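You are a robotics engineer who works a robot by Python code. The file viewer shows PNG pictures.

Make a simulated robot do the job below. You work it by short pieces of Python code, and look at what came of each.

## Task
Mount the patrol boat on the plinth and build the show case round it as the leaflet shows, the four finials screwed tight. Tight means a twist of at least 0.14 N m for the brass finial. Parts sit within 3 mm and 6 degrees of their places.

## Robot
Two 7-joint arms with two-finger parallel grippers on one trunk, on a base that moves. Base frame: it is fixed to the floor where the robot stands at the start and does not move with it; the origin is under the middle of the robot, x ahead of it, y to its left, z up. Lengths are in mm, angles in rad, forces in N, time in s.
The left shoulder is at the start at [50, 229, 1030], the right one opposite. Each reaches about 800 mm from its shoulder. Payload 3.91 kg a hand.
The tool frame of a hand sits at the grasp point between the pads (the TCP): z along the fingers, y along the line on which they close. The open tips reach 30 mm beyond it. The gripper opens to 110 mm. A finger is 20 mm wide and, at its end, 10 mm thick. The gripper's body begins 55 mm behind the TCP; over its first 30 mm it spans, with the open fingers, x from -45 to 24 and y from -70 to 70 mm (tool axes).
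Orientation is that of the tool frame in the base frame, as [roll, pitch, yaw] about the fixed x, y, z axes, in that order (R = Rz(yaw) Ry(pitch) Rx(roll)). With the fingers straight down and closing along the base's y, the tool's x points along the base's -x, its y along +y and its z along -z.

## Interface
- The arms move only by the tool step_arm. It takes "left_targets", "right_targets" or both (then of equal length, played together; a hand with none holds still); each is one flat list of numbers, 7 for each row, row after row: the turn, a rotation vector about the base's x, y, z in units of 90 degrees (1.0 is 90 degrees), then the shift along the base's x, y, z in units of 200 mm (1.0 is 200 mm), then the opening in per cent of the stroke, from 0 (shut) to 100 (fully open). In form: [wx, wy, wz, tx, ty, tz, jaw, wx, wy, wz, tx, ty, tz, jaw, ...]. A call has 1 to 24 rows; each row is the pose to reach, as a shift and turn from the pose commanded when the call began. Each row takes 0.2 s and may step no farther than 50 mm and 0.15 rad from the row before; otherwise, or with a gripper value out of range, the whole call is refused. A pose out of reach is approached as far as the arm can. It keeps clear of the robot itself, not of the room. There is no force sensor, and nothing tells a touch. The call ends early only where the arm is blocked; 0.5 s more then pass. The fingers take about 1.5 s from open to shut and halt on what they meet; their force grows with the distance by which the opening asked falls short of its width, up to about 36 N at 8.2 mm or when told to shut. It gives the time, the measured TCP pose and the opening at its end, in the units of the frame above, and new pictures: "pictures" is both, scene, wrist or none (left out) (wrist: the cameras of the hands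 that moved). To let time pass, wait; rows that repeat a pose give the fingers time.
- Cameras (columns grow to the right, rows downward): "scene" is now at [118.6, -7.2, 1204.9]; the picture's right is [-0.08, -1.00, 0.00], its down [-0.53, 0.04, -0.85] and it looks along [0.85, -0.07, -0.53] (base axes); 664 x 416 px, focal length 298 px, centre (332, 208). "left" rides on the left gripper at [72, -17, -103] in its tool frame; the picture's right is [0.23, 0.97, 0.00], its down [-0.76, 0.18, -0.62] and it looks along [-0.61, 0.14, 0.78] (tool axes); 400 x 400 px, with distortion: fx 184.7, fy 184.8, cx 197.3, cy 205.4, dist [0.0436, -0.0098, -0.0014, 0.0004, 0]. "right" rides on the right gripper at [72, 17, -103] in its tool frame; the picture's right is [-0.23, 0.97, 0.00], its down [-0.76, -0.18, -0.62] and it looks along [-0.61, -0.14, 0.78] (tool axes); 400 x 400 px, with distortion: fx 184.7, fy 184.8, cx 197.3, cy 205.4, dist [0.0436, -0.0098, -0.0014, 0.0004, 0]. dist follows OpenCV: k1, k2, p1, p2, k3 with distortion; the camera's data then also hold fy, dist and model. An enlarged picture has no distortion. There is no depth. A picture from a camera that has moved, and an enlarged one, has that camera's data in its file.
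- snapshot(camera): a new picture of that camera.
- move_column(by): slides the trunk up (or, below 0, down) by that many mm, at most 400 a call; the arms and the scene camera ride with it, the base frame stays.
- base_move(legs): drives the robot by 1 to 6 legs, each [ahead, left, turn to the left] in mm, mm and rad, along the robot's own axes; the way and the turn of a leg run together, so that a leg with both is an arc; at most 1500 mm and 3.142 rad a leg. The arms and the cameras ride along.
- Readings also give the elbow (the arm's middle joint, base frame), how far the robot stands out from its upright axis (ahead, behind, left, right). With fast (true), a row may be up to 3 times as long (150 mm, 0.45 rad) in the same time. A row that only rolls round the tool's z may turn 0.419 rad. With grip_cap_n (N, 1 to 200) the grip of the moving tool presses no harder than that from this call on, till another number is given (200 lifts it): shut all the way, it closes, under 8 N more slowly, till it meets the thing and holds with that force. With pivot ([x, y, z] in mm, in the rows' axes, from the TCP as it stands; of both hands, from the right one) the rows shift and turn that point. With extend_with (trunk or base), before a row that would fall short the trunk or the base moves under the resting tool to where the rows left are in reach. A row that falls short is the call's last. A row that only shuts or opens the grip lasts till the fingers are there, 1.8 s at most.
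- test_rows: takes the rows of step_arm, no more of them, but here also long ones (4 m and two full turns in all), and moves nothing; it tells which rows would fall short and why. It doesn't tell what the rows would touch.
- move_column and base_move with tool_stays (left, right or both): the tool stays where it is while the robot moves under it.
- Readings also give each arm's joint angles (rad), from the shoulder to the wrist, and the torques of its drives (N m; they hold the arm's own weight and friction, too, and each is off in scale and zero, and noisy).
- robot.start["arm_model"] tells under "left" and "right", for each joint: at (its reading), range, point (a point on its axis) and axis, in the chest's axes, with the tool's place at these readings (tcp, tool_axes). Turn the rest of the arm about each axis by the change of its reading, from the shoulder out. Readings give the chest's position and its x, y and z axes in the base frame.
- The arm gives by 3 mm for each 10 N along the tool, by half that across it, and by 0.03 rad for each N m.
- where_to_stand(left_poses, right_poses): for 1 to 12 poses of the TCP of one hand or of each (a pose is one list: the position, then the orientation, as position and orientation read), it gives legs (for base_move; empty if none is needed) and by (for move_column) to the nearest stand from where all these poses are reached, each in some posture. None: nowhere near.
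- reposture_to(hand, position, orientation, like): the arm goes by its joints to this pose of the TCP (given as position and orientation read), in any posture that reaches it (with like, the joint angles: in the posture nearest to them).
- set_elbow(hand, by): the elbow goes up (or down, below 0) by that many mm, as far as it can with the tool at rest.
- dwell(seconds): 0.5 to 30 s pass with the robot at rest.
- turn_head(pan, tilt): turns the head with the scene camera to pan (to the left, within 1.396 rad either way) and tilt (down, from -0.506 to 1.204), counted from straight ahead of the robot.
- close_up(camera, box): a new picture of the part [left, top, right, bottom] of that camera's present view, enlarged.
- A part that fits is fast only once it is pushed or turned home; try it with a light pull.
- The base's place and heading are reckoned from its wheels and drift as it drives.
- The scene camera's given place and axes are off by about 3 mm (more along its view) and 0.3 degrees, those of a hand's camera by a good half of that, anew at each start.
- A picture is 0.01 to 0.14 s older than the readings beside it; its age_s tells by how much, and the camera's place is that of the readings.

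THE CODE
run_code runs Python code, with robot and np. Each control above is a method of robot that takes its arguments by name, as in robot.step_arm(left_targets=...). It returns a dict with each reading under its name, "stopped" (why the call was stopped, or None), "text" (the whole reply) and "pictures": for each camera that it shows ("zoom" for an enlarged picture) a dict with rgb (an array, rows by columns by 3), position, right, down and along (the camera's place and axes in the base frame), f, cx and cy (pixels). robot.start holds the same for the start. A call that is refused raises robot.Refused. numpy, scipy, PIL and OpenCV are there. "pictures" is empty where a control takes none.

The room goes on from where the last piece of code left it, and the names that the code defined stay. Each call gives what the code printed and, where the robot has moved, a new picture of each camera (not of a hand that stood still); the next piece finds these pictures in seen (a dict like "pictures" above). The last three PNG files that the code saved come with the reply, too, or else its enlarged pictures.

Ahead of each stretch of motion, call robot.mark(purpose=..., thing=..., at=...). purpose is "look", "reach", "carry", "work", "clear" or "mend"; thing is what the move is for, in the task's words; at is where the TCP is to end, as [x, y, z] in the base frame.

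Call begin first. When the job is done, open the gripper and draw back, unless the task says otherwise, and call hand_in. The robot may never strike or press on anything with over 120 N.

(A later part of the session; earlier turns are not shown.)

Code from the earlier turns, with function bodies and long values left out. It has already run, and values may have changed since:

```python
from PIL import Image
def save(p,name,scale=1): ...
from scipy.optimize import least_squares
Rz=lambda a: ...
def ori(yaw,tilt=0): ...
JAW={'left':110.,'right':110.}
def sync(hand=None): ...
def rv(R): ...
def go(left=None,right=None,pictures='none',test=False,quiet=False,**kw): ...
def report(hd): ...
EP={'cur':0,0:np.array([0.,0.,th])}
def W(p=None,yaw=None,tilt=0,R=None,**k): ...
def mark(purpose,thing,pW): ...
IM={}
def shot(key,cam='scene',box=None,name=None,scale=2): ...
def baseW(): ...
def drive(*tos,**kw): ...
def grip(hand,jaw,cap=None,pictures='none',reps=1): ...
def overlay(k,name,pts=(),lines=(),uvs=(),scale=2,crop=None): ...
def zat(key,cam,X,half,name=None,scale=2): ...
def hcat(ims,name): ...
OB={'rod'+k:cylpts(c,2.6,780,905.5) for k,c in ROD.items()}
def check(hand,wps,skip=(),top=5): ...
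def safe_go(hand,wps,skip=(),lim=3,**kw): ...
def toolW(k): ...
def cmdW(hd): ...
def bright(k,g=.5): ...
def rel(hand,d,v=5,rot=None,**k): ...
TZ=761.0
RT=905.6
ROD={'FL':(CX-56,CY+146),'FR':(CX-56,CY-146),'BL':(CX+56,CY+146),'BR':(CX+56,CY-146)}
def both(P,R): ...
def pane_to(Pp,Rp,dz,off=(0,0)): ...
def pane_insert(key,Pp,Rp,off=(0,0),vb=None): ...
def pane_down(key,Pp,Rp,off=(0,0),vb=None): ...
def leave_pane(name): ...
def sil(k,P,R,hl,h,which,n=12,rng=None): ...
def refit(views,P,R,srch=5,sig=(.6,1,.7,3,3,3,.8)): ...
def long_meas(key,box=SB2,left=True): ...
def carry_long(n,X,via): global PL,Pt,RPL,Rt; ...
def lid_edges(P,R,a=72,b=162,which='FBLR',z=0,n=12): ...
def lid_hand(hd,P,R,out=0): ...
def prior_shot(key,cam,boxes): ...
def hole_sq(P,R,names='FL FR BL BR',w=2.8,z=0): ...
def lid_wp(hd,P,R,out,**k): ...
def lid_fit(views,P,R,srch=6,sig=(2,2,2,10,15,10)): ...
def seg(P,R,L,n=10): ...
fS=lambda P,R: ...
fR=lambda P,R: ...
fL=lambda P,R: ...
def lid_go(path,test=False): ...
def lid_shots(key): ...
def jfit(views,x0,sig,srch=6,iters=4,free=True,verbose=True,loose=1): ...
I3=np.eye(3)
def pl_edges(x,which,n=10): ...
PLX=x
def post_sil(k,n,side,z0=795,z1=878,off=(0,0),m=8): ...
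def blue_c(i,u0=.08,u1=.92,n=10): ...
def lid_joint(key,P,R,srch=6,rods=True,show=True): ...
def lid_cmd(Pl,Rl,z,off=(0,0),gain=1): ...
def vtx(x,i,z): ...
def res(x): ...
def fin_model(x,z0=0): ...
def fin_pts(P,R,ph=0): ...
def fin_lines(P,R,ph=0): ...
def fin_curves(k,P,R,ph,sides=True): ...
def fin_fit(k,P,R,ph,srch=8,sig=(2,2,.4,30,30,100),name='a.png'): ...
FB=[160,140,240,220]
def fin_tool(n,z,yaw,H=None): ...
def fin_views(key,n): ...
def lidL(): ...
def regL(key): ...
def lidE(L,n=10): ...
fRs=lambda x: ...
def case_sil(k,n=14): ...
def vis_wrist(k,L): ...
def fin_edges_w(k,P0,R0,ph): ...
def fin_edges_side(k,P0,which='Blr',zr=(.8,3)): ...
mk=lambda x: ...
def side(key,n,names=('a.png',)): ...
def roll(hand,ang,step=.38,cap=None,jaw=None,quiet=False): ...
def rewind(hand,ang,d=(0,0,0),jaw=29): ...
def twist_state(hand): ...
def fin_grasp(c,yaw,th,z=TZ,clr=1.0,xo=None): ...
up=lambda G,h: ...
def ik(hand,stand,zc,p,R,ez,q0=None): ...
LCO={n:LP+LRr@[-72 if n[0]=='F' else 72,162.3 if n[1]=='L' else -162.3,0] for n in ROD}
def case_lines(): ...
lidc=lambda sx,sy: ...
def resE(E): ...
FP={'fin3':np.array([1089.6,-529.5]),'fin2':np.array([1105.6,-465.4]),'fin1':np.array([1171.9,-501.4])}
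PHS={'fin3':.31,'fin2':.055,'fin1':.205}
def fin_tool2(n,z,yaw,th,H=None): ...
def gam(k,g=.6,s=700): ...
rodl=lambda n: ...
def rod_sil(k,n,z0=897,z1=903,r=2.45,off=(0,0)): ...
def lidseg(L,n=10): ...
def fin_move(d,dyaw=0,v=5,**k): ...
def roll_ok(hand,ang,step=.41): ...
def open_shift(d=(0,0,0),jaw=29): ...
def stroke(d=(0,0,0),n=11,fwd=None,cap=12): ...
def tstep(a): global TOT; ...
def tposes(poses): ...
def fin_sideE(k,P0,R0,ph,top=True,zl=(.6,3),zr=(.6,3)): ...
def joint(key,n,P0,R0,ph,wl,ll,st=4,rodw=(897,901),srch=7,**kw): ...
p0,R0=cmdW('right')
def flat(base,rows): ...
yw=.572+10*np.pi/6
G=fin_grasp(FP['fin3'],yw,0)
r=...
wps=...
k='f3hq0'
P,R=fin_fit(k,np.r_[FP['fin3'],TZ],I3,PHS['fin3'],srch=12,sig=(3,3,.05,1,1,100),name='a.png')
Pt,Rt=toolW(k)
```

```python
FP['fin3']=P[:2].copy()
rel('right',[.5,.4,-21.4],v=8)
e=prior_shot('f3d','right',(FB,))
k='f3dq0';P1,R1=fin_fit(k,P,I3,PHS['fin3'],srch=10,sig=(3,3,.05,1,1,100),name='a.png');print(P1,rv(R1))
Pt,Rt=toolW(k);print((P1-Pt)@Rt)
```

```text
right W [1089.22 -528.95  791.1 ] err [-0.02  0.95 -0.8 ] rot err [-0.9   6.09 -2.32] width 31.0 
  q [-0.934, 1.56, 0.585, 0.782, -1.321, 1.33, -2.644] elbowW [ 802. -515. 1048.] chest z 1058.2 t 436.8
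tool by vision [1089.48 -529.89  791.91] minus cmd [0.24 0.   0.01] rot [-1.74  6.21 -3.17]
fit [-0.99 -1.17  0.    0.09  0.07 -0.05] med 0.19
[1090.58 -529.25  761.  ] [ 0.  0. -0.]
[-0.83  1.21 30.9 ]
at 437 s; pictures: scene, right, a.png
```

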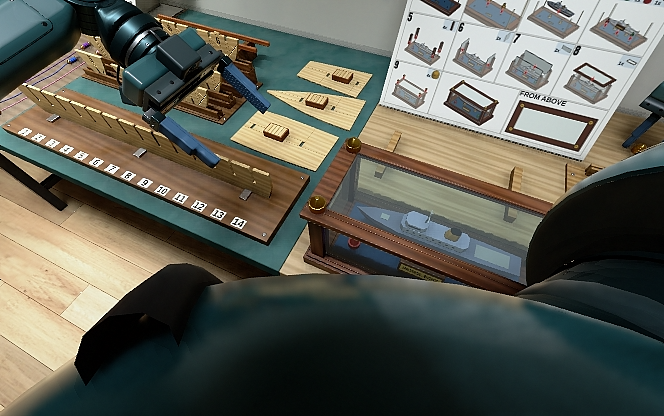

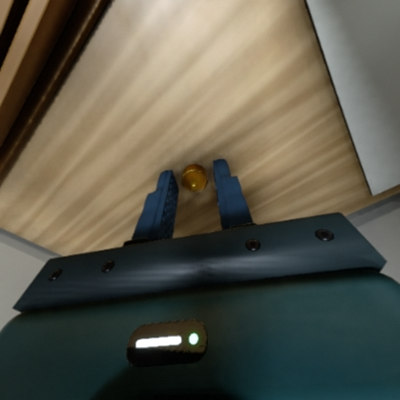

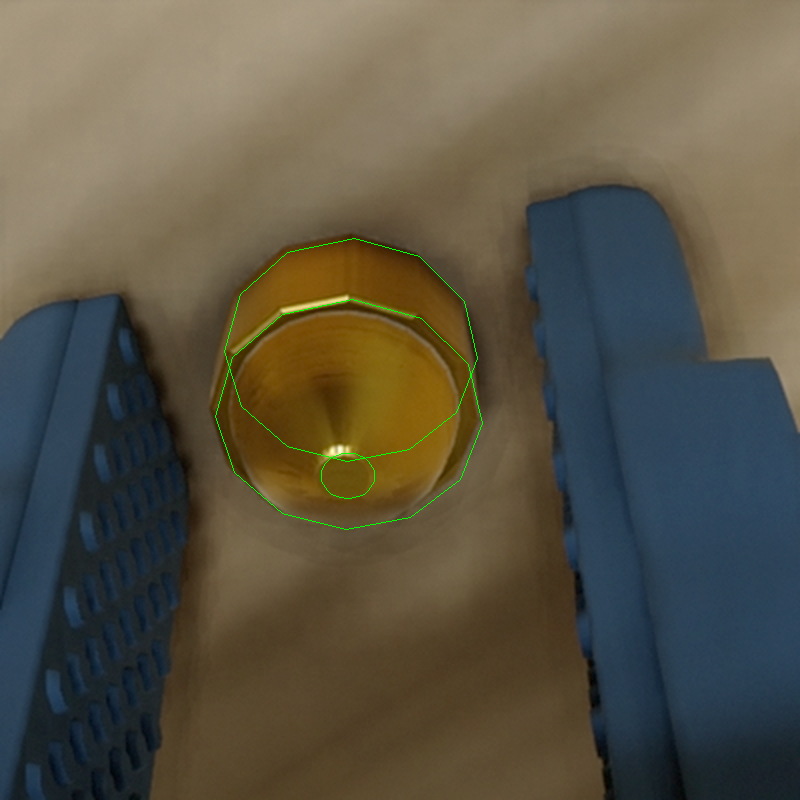

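```python
grip('right',0,cap=9)
e=prior_shot('f3g','right',(FB,));OB.pop('fin3',None)
HF=(np.array([-.7,1.2,30.9]),Rt.T@R1)
p0=cmdW('right')[0];NS=np.array([236,-50,.5]);b=baseW()
park=np.r_[b[:2],0]+Rz(b[2]-NS[2])@(np.r_[ROD['FR'],972]-np.r_[NS[:2],0]);print(park)
mark('carry','finial',np.r_[ROD['FR'],929])
wps=[W(p0+[-4,0,50],v=20),W([975,-485,925],yaw=6.15),W(park,yaw=6.9)]
safe_go('right',wps,lim=3)
prior_shot('f3l','right',(FB,));hcat([gam('f3gq0'),gam('f3lq0')],'a.png')
```

```text
right W [1089.22 -528.95  791.3 ] err [-0.02  0.95 -0.6 ] rot err [-0.9   6.09 -2.32] width 19.8 
  q [-0.934, 1.56, 0.585, 0.782, -1.321, 1.33, -2.644] elbowW [ 802. -515. 1048.] chest z 1058.2 t 438.4
tool by vision [1089.5  -529.89  792.06] minus cmd [0.26 0.01 0.16] rot [-1.73  6.06 -3.08]
[ 806.8  -358.39  972.  ]
clear: [(6.2, 'table', 'tip-', 0), (32.3, 'leaflet', 'body', 2), (55.5, 'wallB', 'wrist', 0), (62.9, 'finBR', 'tip+', 12), (68.4, 'lid', 'tip+', 12)] of 13
13 rows: right hand would fall short: row 10, 11, 12, 13 (row 10: joint 1, 6 at its end (1 is at the shoulder); short by 13.0 mm and 0.035 rad; another posture of the arm reaches the last pose; with extend_with the robot looks for a place from which the rows are in reach)
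Traceback (most recent call last):
  File "code223", line 8, in <module>
    safe_go('right',wps,lim=3)
    ~~~~~~~^^^^^^^^^^^^^^^^^^^
  File "code31", line 48, in safe_go
    assert c>=lim,'too close';assert 'every row' in r['text'],'reach'
                                     ^^^^^^^^^^^^^^^^^^^^^^^^
AssertionError: reach
at 438 s; pictures: scene, right, 1562_zoom.png
```

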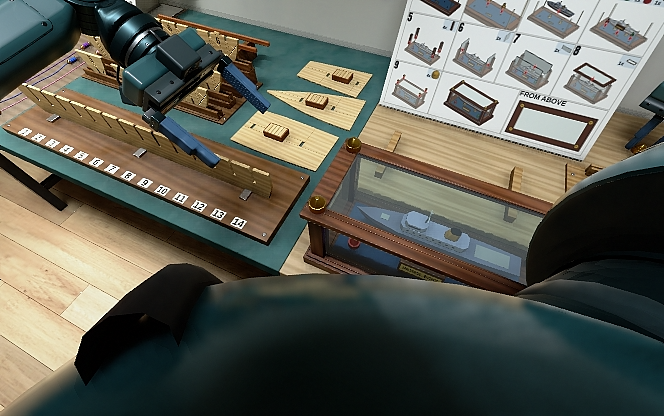

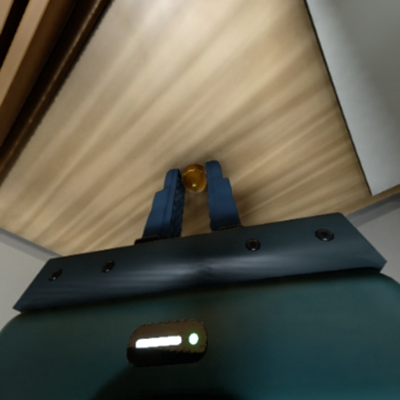

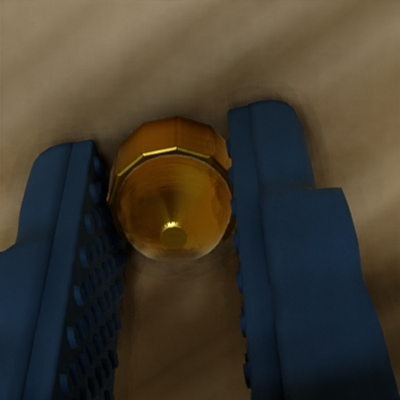

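```python
def virt(NS,p,yaw): return np.r_[b[:2],0]+Rz(b[2]-NS[2])@(np.array(p,float)-np.r_[NS[:2],0]),ori(yaw+b[2]-NS[2])
for NS in ([213,21,.15],[225,0,.25],[235,-20,.3],[240,-30,.2],[260,-20,.2]):
    NS=np.array(NS,float);sh=NS[:2]+Rz(NS[2])[:2,:2]@[50,-229]
    pk,Rk=virt(NS,np.r_[ROD['FR'],968],6.3)
    poses=[(p0+[-4,0,50],ori(5.81)),([1000,-470,915],ori(6.1)),((pk+[1000,-470,968])/2,ori(6.5)),(pk,Rk)]+[virt(NS,np.r_[ROD['FR'],928],y) for y in (6.3,5,3.5,2.2,1.3,2.2)]+[virt(NS,np.r_[615,-198,968],3.5)]+[virt(NS,np.r_[ROD['FL'],928],y) for y in (4.5,6,7.3,6,4.5,3,2.2)]
    print(NS,'shoulder',sh.round(),'park',pk.round(),tposes(poses))
    for n in ('FR','FL'):
        for ez in (1230,1150):
            q,e,pts=ik('right',NS,1061,np.r_[ROD[n],928],ori(4.),ez,np.array([-0.744, 2.2, 0.81, 2.155, -1.117, 1.147, 1.0]));print('   ',n,ez,q,round(e,1),pts[3].round())
```

```text
[213.    21.     0.15] shoulder [ 297. -198.] park [ 893. -233.  968.] every row is in reach
    FR 1230 [-0.02  2.16 -0.19  2.03 -1.09  1.16 -0.4 ] 0.0 [ 357. -451. 1230.]
    FR 1150 [ 0.08  1.86 -0.08  2.03 -1.31  1.45 -0.28] 0.0 [ 354. -490. 1150.]
    FL 1230 [-0.85  2.58  0.93  2.03 -1.09  1.16  0.46] 0.0 [ 528. -317. 1230.]
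    FL 1150 [-1.19  2.44  1.32  2.03 -1.31  1.45  0.58] 0.0 [ 555. -345. 1150.]
[225.     0.     0.25] shoulder [ 330. -210.] park [ 866. -276.  968.] every row is in reach
    FR 1230 [ 0.28  2.18 -0.47  2.17 -1.12  1.16 -0.33] 0.0 [ 365. -468. 1230.]
    FR 1150 [ 0.6   1.92 -0.59  2.17 -1.31  1.45 -0.22] 0.0 [ 363. -505. 1150.]
    FL 1230 [-0.81  2.51  0.91  2.13 -1.12  1.16  0.59] 0.0 [ 563. -326. 1230.]
    FL 1150 [-1.16  2.37  1.31  2.13 -1.31  1.45  0.7 ] 0.0 [ 592. -350. 1150.]
[235.  -20.    0.3] shoulder [ 350. -224.] park [ 844. -290.  968.] every row is in reach
    FR 1230 [ 0.41  2.21 -0.57  2.26 -1.14  1.16 -0.27] 0.0 [ 373. -484. 1230.]
    FR 1150 [-2.37  1.17  2.41  2.26 -1.3   1.45 -0.16] 0.0 [ 374. -521. 1150.]
    FL 1230 [-0.81  2.5   0.93  2.17 -1.12  1.16  0.68] 0.0 [ 589. -330. 1230.]
    FL 1150 [-1.17  2.38  1.33  2.17 -1.31  1.45  0.79] 0.0 [ 620. -351. 1150.]
[240.  -30.    0.2] shoulder [ 334. -245.] park [ 839. -235.  968.] every row is in reach
    FR 1230 [ 0.13  2.16 -0.25  2.24 -1.14  1.16 -0.2 ] 0.0 [ 384. -500. 1230.]
    FR 1150 [ 0.29  1.87 -0.24  2.24 -1.3   1.45 -0.09] 0.0 [ 387. -537. 1150.]
    FL 1230 [-0.89  2.65  1.02  2.07 -1.1   1.16  0.65] 0.0 [ 581. -329. 1230.]
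    FL 1150 [-1.22  2.54  1.38  2.07 -1.31  1.45  0.77] 0.0 [ 612. -351. 1150.]
[260.  -20.    0.2] shoulder [ 354. -235.] park [ 829. -255.  968.] every row is in reach
    FR 1230 [ 0.27  2.18 -0.38  2.29 -1.14  1.16 -0.23] 0.0 [ 380. -494. 1230.]
    FR 1150 [ 0.54  1.91 -0.48  2.29 -1.3   1.45 -0.12] 0.0 [ 382. -531. 1150.]
    FL 1230 [-0.88  2.61  1.04  2.16 -1.12  1.16  0.71] 0.0 [ 597. -331. 1230.]
    FL 1150 [-1.21  2.51  1.39  2.16 -1.31  1.45  0.82] 0.0 [ 629. -351. 1150.]
at 438 s; pictures: scene
```

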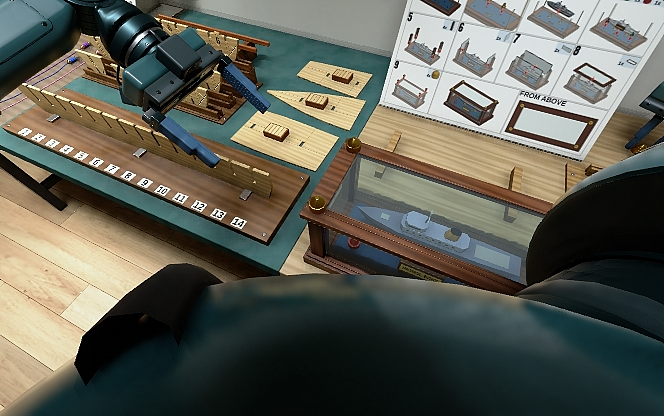

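```python
NS=np.array([230,-10,.28]);pk,Rk=virt(NS,np.r_[ROD['FR'],970],6.45);print(pk)
wps=[W(p0+[-4,0,50],v=20),W([1000,-465,915],yaw=6.15),W(pk,R=Rk)]
safe_go('right',wps,lim=3)
prior_shot('f3l','right',(FB,));hcat([gam('f3gq0'),gam('f3lq0')],'a.png')
```

```text
[ 854.62 -285.8   970.  ]
clear: [(6.3, 'table', 'tip+', 0), (28.5, 'leaflet', 'body', 4), (55.6, 'wallB', 'wrist', 0), (78.7, 'slots', 'tip-', 4), (81.9, 'rack', 'fing-', 0)] of 13
13 rows: every row is in reach
right W [ 856.36 -285.64  971.1 ] err [1.73 0.15 1.1 ] rot err [-2.91 -6.63 -5.23] width 19.8 
  q [-0.852, 1.389, 1.302, 2.182, -1.414, 2.0, -2.543] elbowW [ 772. -546. 1032.] chest z 1061.0 t 441.5
tool by vision [ 856.87 -285.91  970.34] minus cmd [ 2.25 -0.12  0.34] rot [-1.35 -5.79 -5.52]
at 441 s; pictures: scene, right, a.png
```

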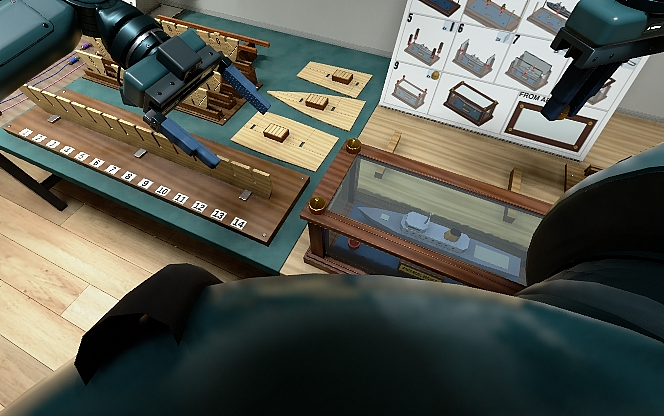

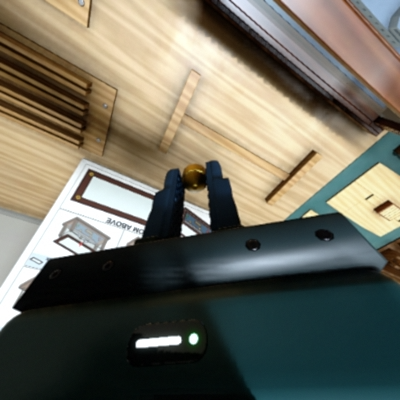

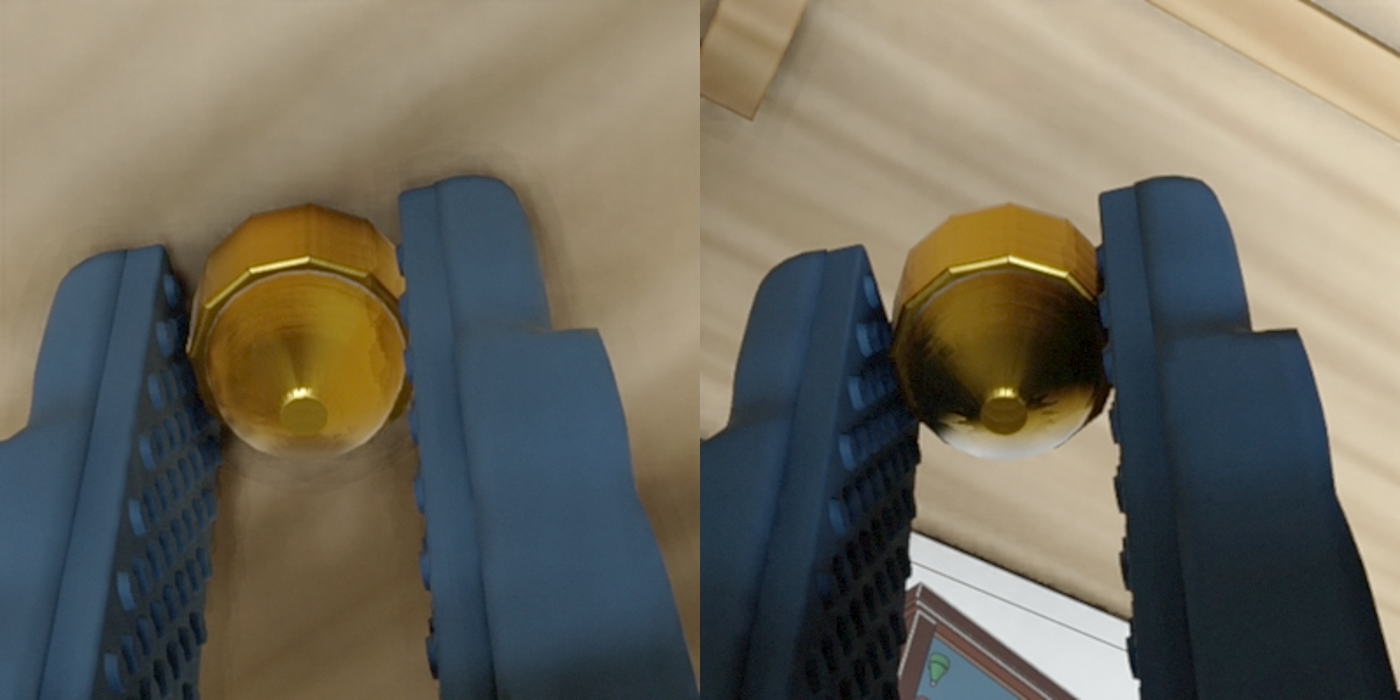

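```python
b=baseW()
# path of the riding hand
for u in np.linspace(0,1,6):
    a=b[2]+(NS[2]-b[2])*u;c=b[:2]+(NS[:2]-b[:2])*u;print((np.r_[c,0]+Rz(a-b[2])@(cmdW('right')[0]-np.r_[b[:2],0])).round(),end=' ')
r=drive(NS,tool_stays='left')
shot('r7s',name='a.png');prior_shot('r7','right',(FB,[100,60,300,260]));shot('r7L0',cam='left',box=[135,60,265,200],name='b.png');save(IM['r7full'],'c.png',2)
```

```text
[ 855. -286.  970.] [ 819. -302.  970.] [ 777. -317.  970.] [ 728. -329.  970.] [ 674. -338.  970.] [ 615. -344.  970.] stopped None baseW [232.67  -5.72   0.25] epoch 7
left W [676.55  99.74 931.7 ] err [0. 0. 0.] rot err [0. 0. 0.] width 107.7 
  q [1.422, 0.555, -1.403, 1.576, 2.175, -1.093, -1.007] elbowW [ 445.  438. 1026.] chest z 1063.6 t 446.9
right W [ 611.32 -351.83  969.1 ] err [0. 0. 0.] rot err [0. 0. 0.] width 19.8 
  q [-0.892, 1.388, 1.328, 2.183, -1.415, 1.986, -2.546] elbowW [ 396. -519. 1036.] chest z 1063.6 t 446.9
tool by vision [ 611.28 -352.03  969.2 ] minus cmd [-0.04 -0.2   0.1 ] rot [ 0.38  0.22 -0.28]
at 447 s; pictures: scene, right, left, a.png, b.png, c.png
```

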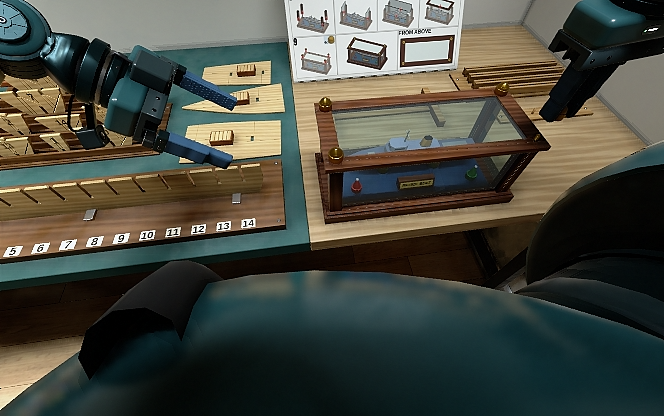

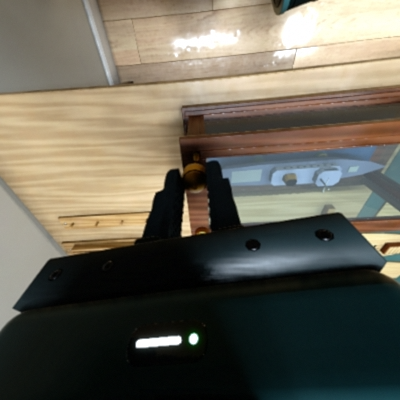

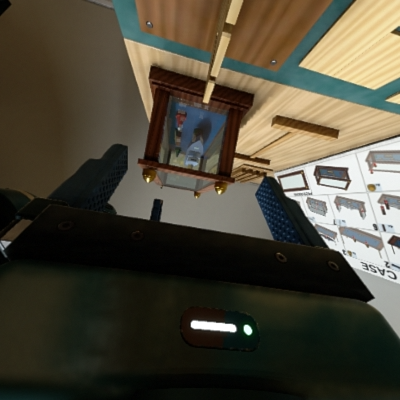

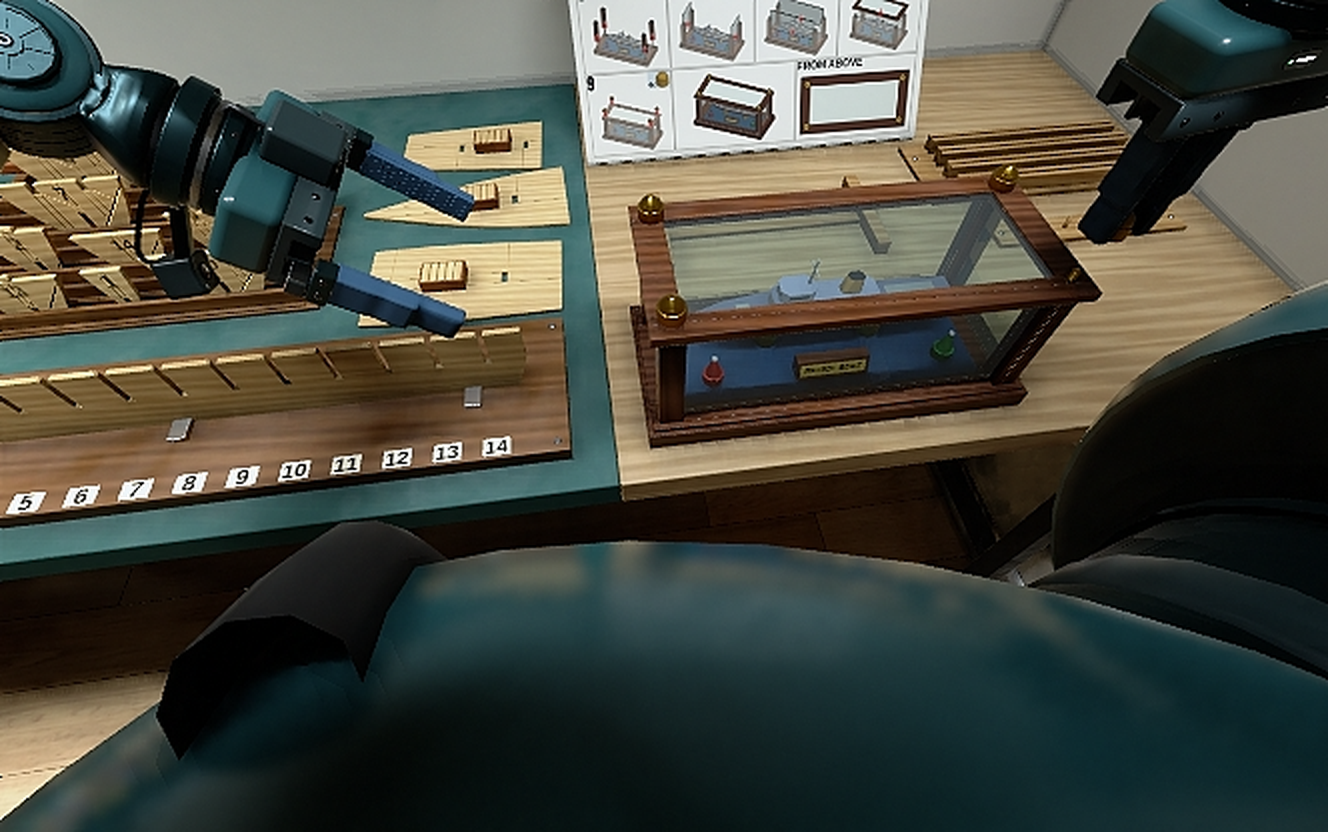

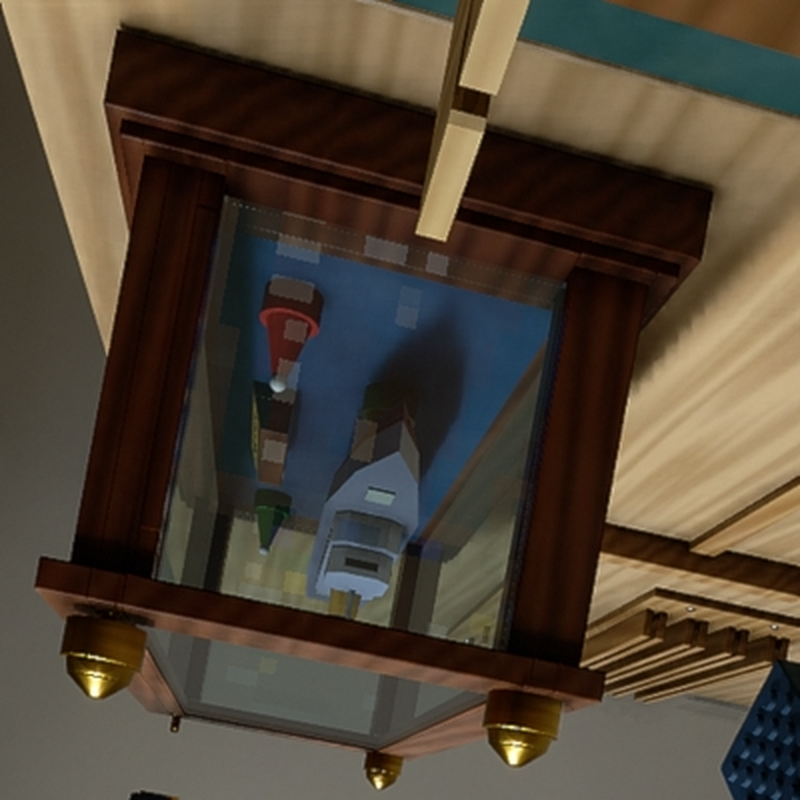

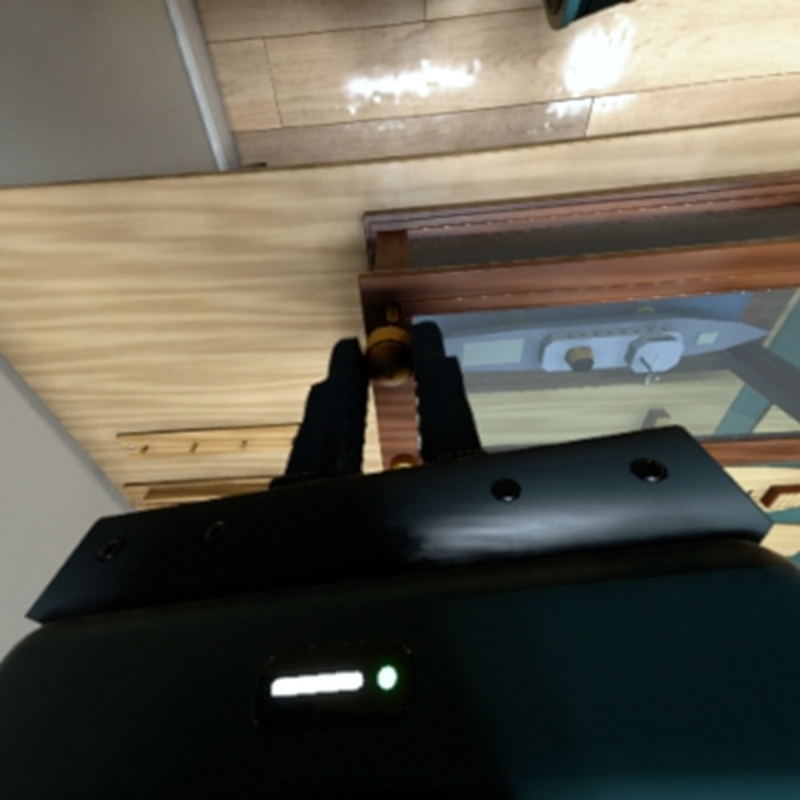

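```python
obs=[('r7s',(629,207),LCO['BL']),('r7s',(650,336),LCO['FL']),('r7s',(1101,291),LCO['FR']),('r7s',(1078,268),np.r_[ROD['FR'],905]),
('r7L0',(35,585),LCO['FL']),('r7L0',(601,700),LCO['BL']),('r7L0',(174,731),np.r_[ROD['FR'],905]),('r7L0',(380,789),np.r_[ROD['BR'],914.3]),
('r7full',(359,277),LCO['FR']),('r7full',(392,320),np.r_[ROD['FR'],905])]
print(resE(EP[7]).reshape(-1,2).round(1))
so=least_squares(resE,EP[7],x_scale=[1,1,.001],loss='soft_l1',f_scale=2);print((so.x-EP[7])*[1,1,1000]);print(resE(so.x).reshape(-1,2).round(1))
EP[7]=so.x.copy();sync();print(baseW());report('right');report('left')
regL('r7')
overlay(bright('r7q1',.7),'a.png',lines=rodl('FR')+[np.linspace(LCO[a],LCO[b_],60) for a,b_ in (('FR','FL'),('FR','BR'))],scale=3)
overlay('r7s','b.png',lines=case_lines())
```

```text
[[-5.8  1.5]
 [-4.4  4.5]
 [-4.5  0.2]
 [-6.1  0.4]
 [-6.5 -5.6]
 [ 2.1 -4.2]
 [ 2.8 -0.7]
 [ 3.5 -1.2]
 [ 4.7  3.6]
 [ 6.6  0.6]]
[  1.7    3.43 -15.08]
[[-0.7  0.2]
 [-0.   2.8]
 [ 0.7  1.1]
 [-0.9  1.2]
 [ 0.7 -1.9]
 [ 0.7 -1.6]
 [ 0.8 -0.7]
 [ 0.2 -1.4]
 [-2.2  1.2]
 [-0.3 -1.4]]
[230.1   -5.     0.27]
right W [ 613.92 -345.36  969.1 ] err [0. 0. 0.] rot err [0. 0. 0.] width 19.8 
  q [-0.892, 1.388, 1.328, 2.183, -1.415, 1.986, -2.546] elbowW [ 401. -516. 1036.] chest z 1063.6 t 446.9
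left W [672.35 107.14 931.7 ] err [0. 0. 0.] rot err [0. 0. 0.] width 107.7 
  q [1.422, 0.555, -1.403, 1.576, 2.175, -1.093, -1.007] elbowW [ 436.  442. 1026.] chest z 1063.6 t 446.9
jfit [0.] med px [0.16] g [[ 0.14 -0.08 -0.   -0.34  0.15  0.03]]
at 447 s; pictures: a.png, b.png
```

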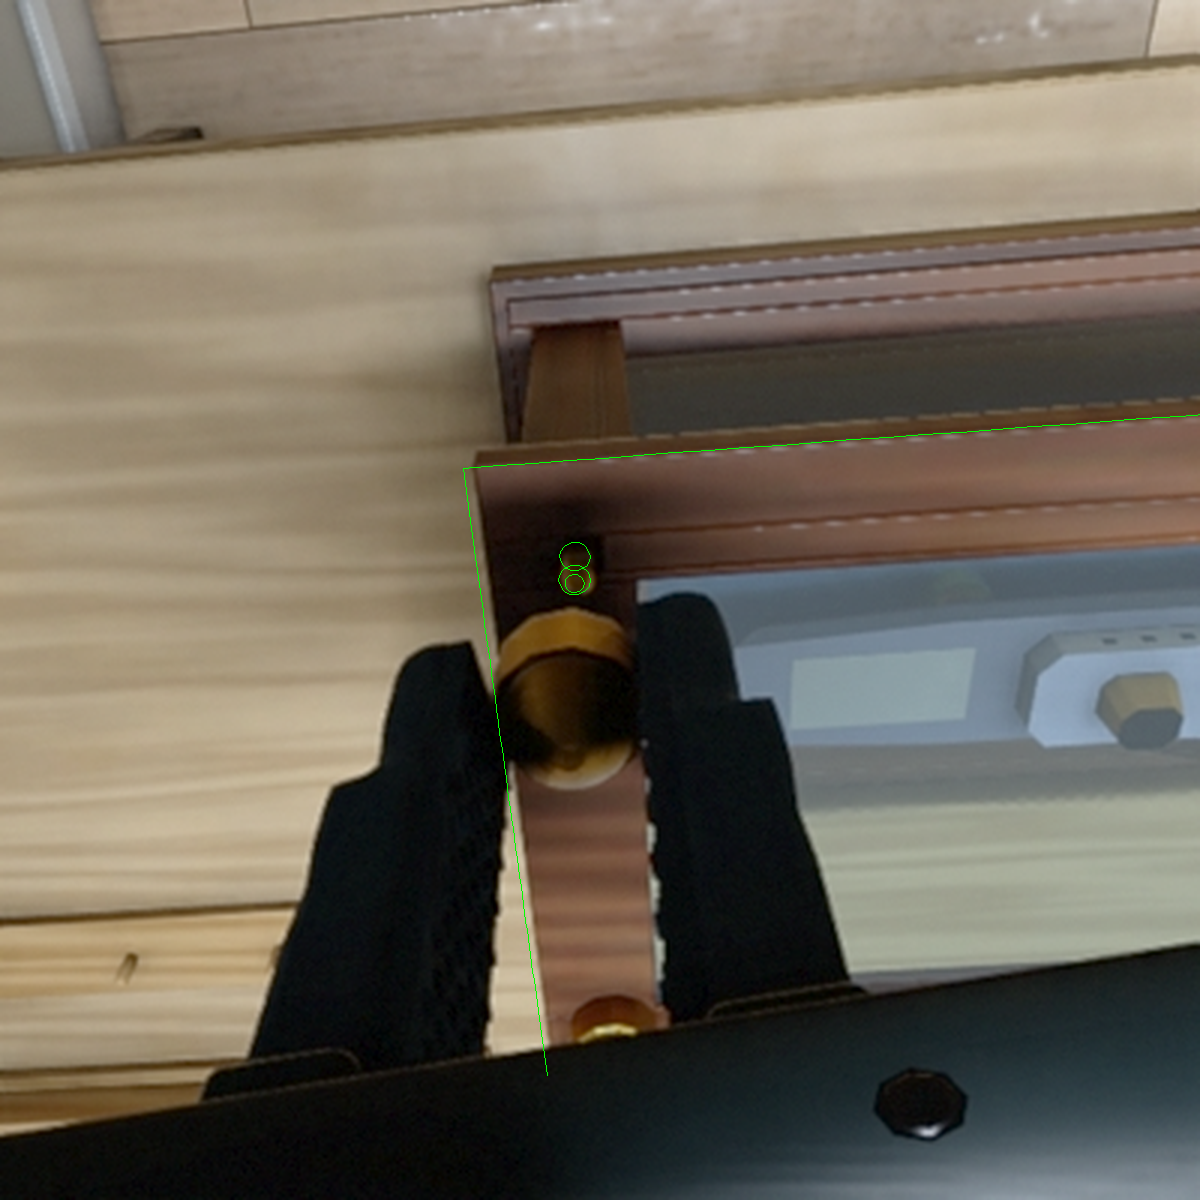

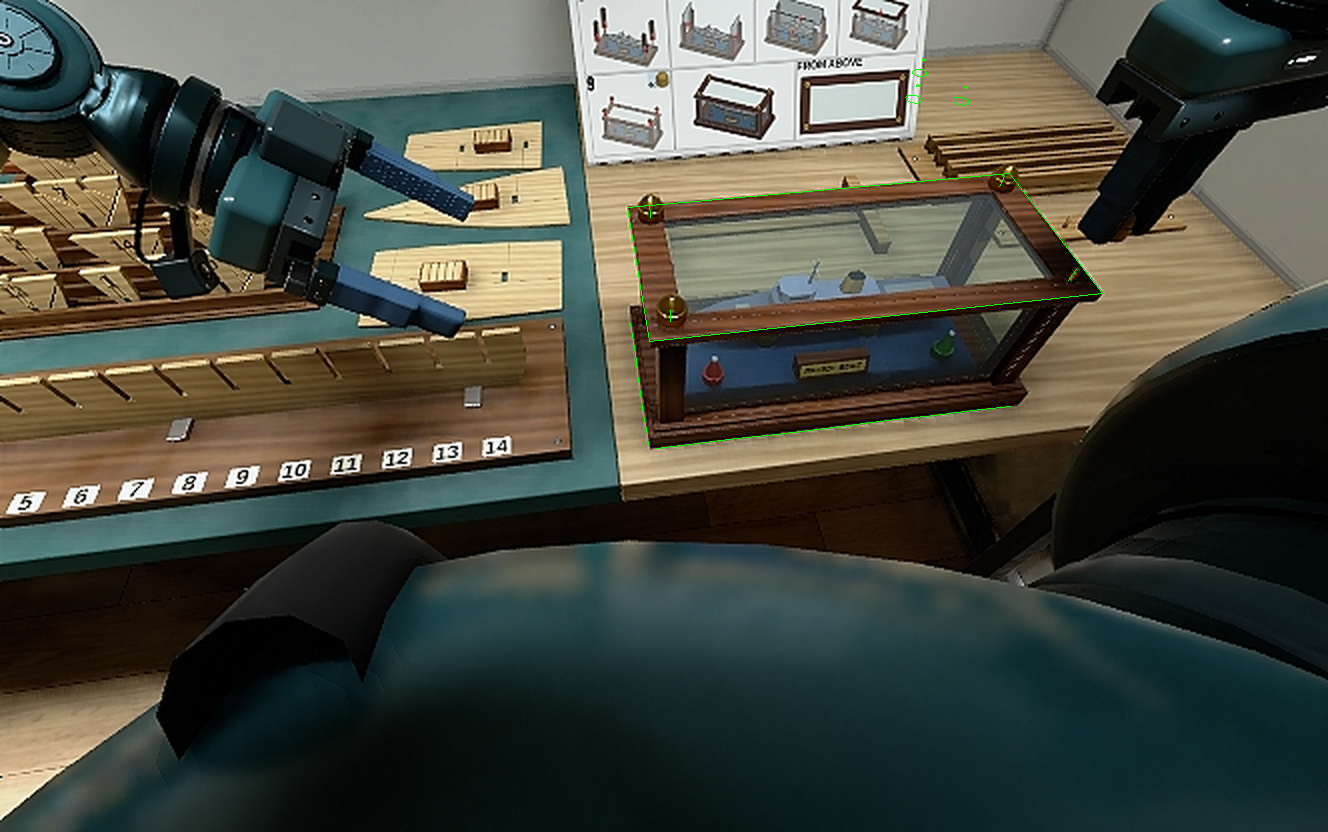

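```python
p,R_=cmdW('right');yw=np.arctan2(-R_[1,0],-R_[0,0]);print(yw)
T=fin_tool('FR',911,yw+.3);T=(T[0]+[0,.6,0],T[1])
mark('carry','finial',T[0]-[0,0,12])
safe_go('right',[W(T[0],R=T[1],v=11)],lim=3)
fin_views('d1','FR');regL('d1')
zat('d1L','left',np.r_[ROD['FR'],RT+3],14)
hcat([gam('d1q0'),gam('d1L')],'a.png');save(IM['d1S'],'b.png',2)
```

```text
0.15673258234022144
clear: [(6.1, 'rodFR', 'tip+', 3), (17.1, 'lid', 'tip+', 3), (25.3, 'PFR', 'tip+', 3), (26.2, 'paneF', 'tip+', 3), (26.2, 'paneR', 'tip-', 3)] of 4
4 rows: every row is in reach
right W [ 614.33 -344.02  941.7 ] err [-0.57  0.76 -0.2 ] rot err [-1.43 -0.7   3.  ] width 19.8 
  q [-0.906, 1.351, 1.255, 2.21, -1.48, 1.918, -2.869] elbowW [ 391. -520. 1027.] chest z 1063.6 t 448.1
tool by vision [ 614.3  -344.76  941.66] minus cmd [-0.6   0.03 -0.24] rot [-2.06  0.17  2.09]
jfit [0.] med px [0.18] g [[ 0.02 -0.02  0.01 -0.28  0.26 -0.05]]
at 448 s; pictures: scene, right, a.png, b.png
```

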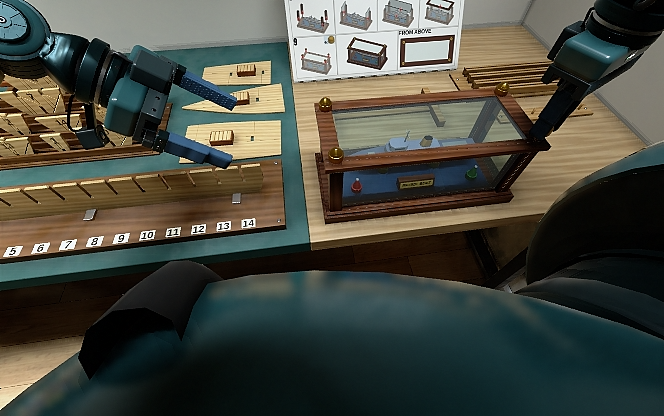

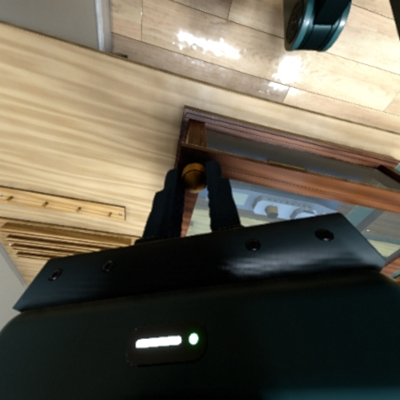

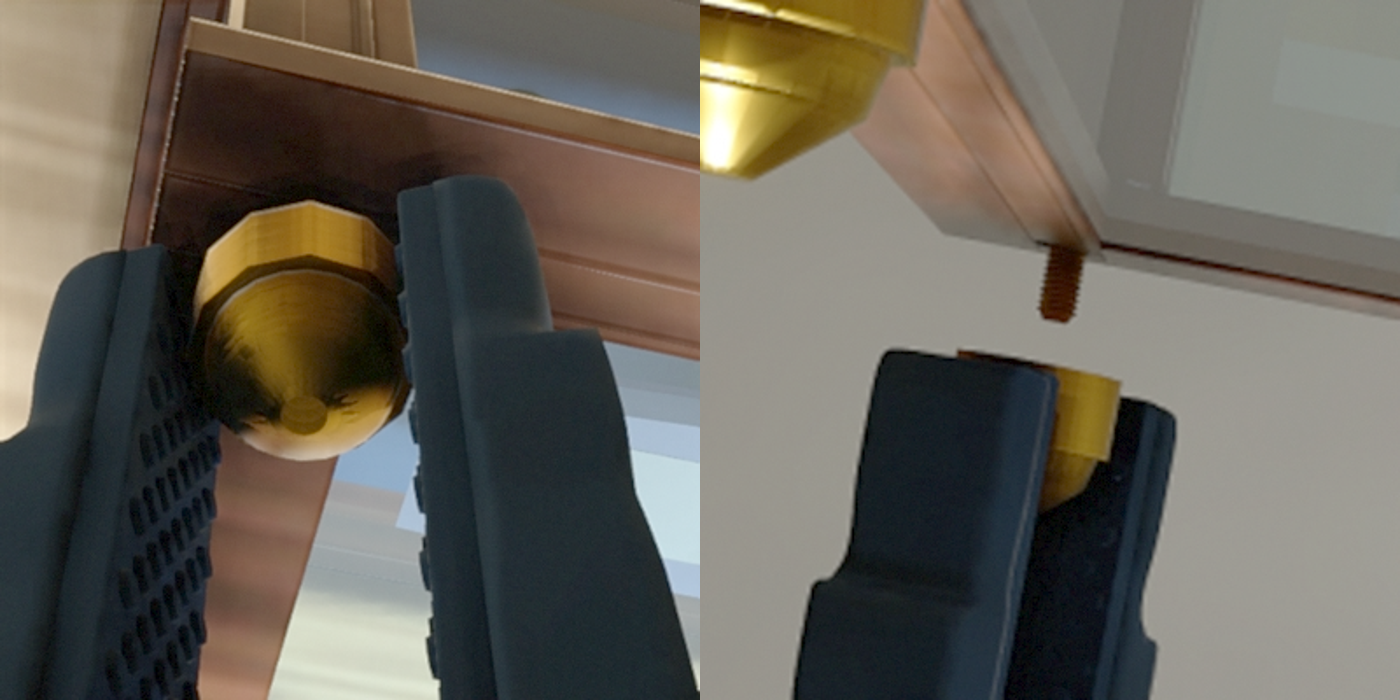

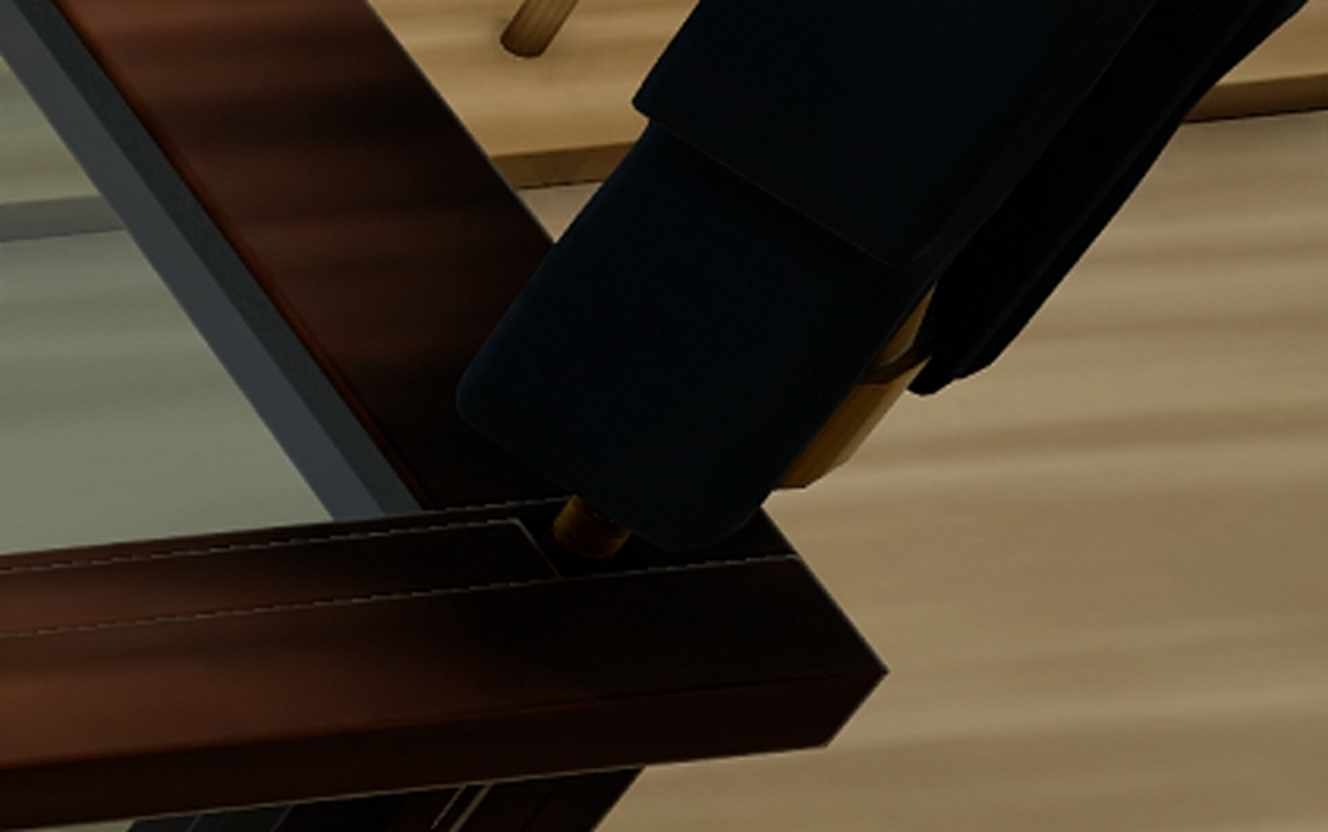

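```python
def corner(x,k):
    c=LCO['FR']+[x[0],x[1],0]
    return [np.linspace(c+[0,2,0],c+[0,22,0],10),np.linspace(c+[0,2,-7.6],c+[0,30,-7.6],10),np.linspace(c+[1,0,0],c+[17,0,0],12)]
ph3=PHS['fin3']
Pt,Rt=toolW('d1q0');P0=Pt+Rt@HF[0];R0=Rt@HF[1]
fw=fin_edges_w('d1q0',P0,R0,ph3);fs=fin_sideE('d1L',P0,R0,ph3,top=False,zl=(.5,8),zr=(.1,.6))
mk=lambda x:(P0+x[4:7],R0@Rz(x[7]/1000))
views=[('r7q0',lambda x:rod_sil('r7q0','FR',z0=899,z1=904,off=x[2:4])+[np.c_[ROD['FR'][0]+x[2]+2.45*np.cos(np.linspace(-1,1.3,8)),ROD['FR'][1]+x[3]+2.45*np.sin(np.linspace(-1,1.3,8)),np.full(8,904.2)]]),('r7q1',lambda x:corner(x,'r7q1')),
 ('d1q0',lambda x:corner(x,'d1q0')+fw(*mk(x))),('d1L',lambda x:fs(*mk(x))+rod_sil('d1L','FR',off=x[2:4])),('d1L0',lambda x:pl_edges(PLX,'Lb FtL BtL')+lidL())]
x=jfit(views,np.array([0,1.8,0,.6,0,0,0,0]),[1,1,1,1,1.5,1.5,1.5,40],srch=7);P,R=mk(x);print(P,'offset',P[:2]-ROD['FR']-x[2:4])
L=[l+np.r_[x[2:4],0] for l in rodl('FR')]+corner(x,0)
ims=[]
for k in ('r7q0','d1q0','d1L'):
    overlay(bright(k,.55),'a.png',lines=L+(fin_lines(P,R,ph3) if k!='r7q0' else []));ims.append(Image.open('a.png').copy())
hcat(ims[:2],'a.png');ims[2].save('b.png')
```

```text
jfit [-0.48  1.65 -0.38  0.48 -0.24 -0.07 -0.09 -8.89] med px [0.36, 0.25, 0.17, 0.03, 0.12] g [[-0.06 -0.02  0.36  0.2   0.32  0.09]
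 [-0.02 -0.42  0.3   0.13 -0.03  0.07]
 [-0.02  0.18  0.38 -0.58  0.2  -0.  ]]
[ 614.15 -343.5   910.67] offset [-0.47  0.01]
at 448 s; pictures: a.png, b.png
```

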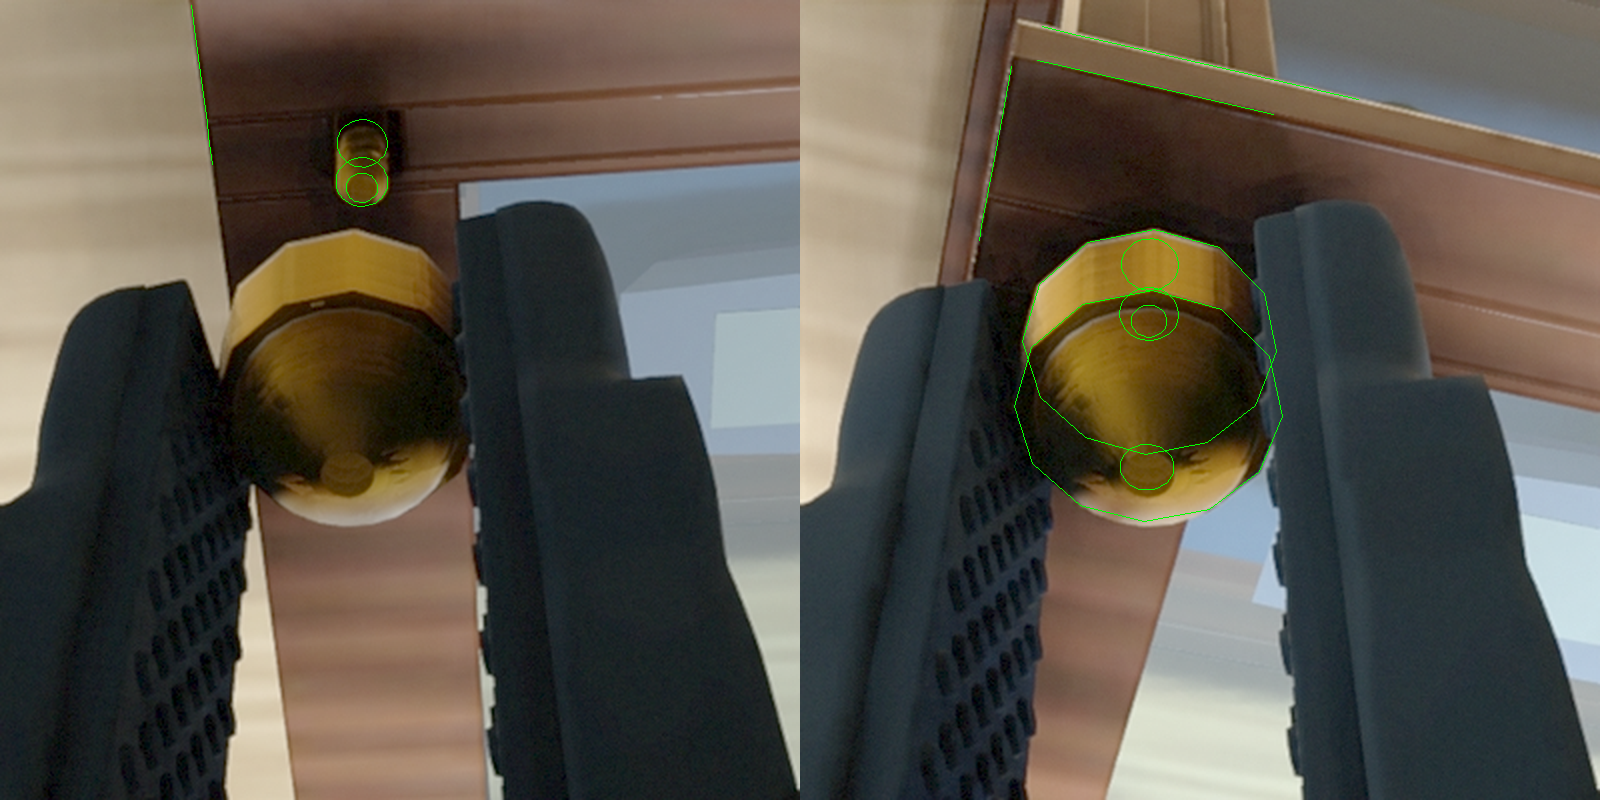

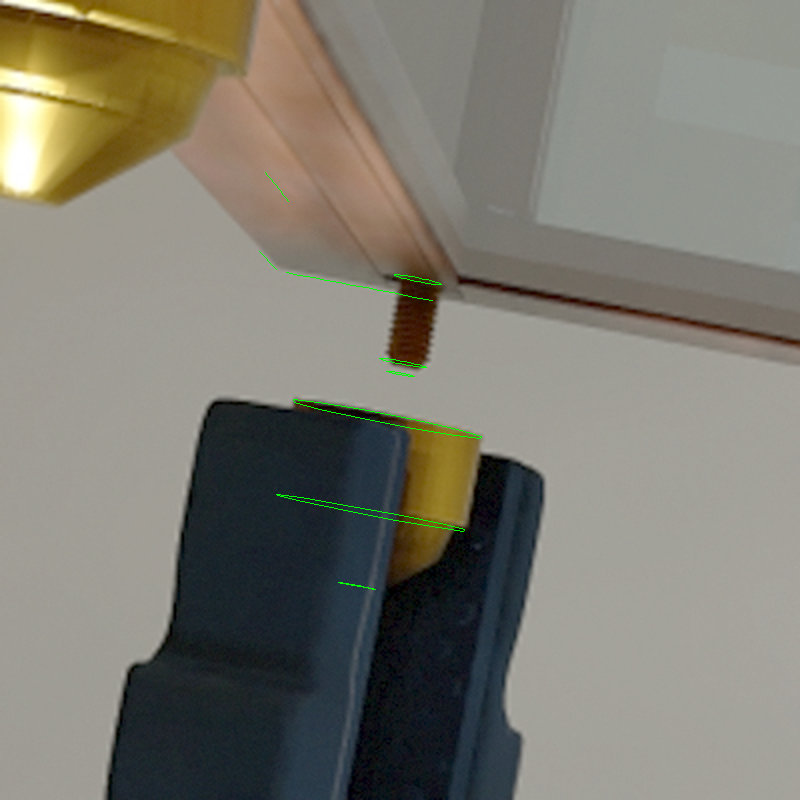

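```python
XR=x.copy();Pt,Rt=toolW('d1q0');HF=((P-Pt)@Rt,HF[1]);print(HF[0])
fin_move([.9,.2,-4.2],0,v=4)
fin_views('d2','FR');regL('d2');zat('d2L','left',np.r_[ROD['FR'],RT+3],14)
Pt,Rt=toolW('d2q0');P0=Pt+Rt@HF[0];R0=Rt@HF[1]
fw=fin_edges_w('d2q0',P0,R0,ph3);fs=fin_sideE('d2L',P0,R0,ph3,top=False,zl=(.5,8),zr=(.1,.6))
views=[('d2q0',lambda x:corner(x,'d2q0')+fw(*mk(x))),('d2L',lambda x:fs(*mk(x))+rod_sil('d2L','FR',off=x[2:4])),('d2L0',lambda x:pl_edges(PLX,'Lb FtL BtL')+lidL())]
x=jfit(views,np.r_[XR[:4],0,0,0,0],[.1,.1,.2,.1,1.5,1.5,1.5,40],srch=7);P,R=mk(x);print(P,'offset',P[:2]-ROD['FR']-x[2:4])
L=[l+np.r_[x[2:4],0] for l in rodl('FR')]+corner(x,0)
ims=[]
for k in ('d2q0','d2L'):
    overlay(bright(k,.55),'a.png',lines=L+fin_lines(P,R,ph3));ims.append(Image.open('a.png').copy())
hcat(ims,'a.png')
```

```text
[-0.01  1.33 30.85]
right W [ 614.31 -344.44  938.9 ] err [-1.49  0.15  1.2 ] rot err [0.53 0.26 2.  ] width 19.8 
  q [-0.911, 1.349, 1.244, 2.21, -1.487, 1.909, -2.871] elbowW [ 389. -522. 1027.] chest z 1063.6 t 448.9
tool by vision [ 615.39 -345.1   938.48] minus cmd [-0.41 -0.51  0.78] rot [ 0.08 -0.76  0.62]
jfit [0.] med px [0.22] g [[-0.02 -0.01 -0.03 -0.2   0.26  0.01]]
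jfit [-0.46  1.63 -0.43  0.48 -0.1   0.39 -0.44 -6.67] med px [0.14, 0.1, 0.12] g [[-0.05 -0.07  0.22 -0.04  0.17  0.12]
 [ 0.35 -0.31  0.25 -0.22  0.4   0.06]]
[ 614.73 -343.51  907.2 ] offset [0.16 0.01]
at 449 s; pictures: scene, right, a.png
```

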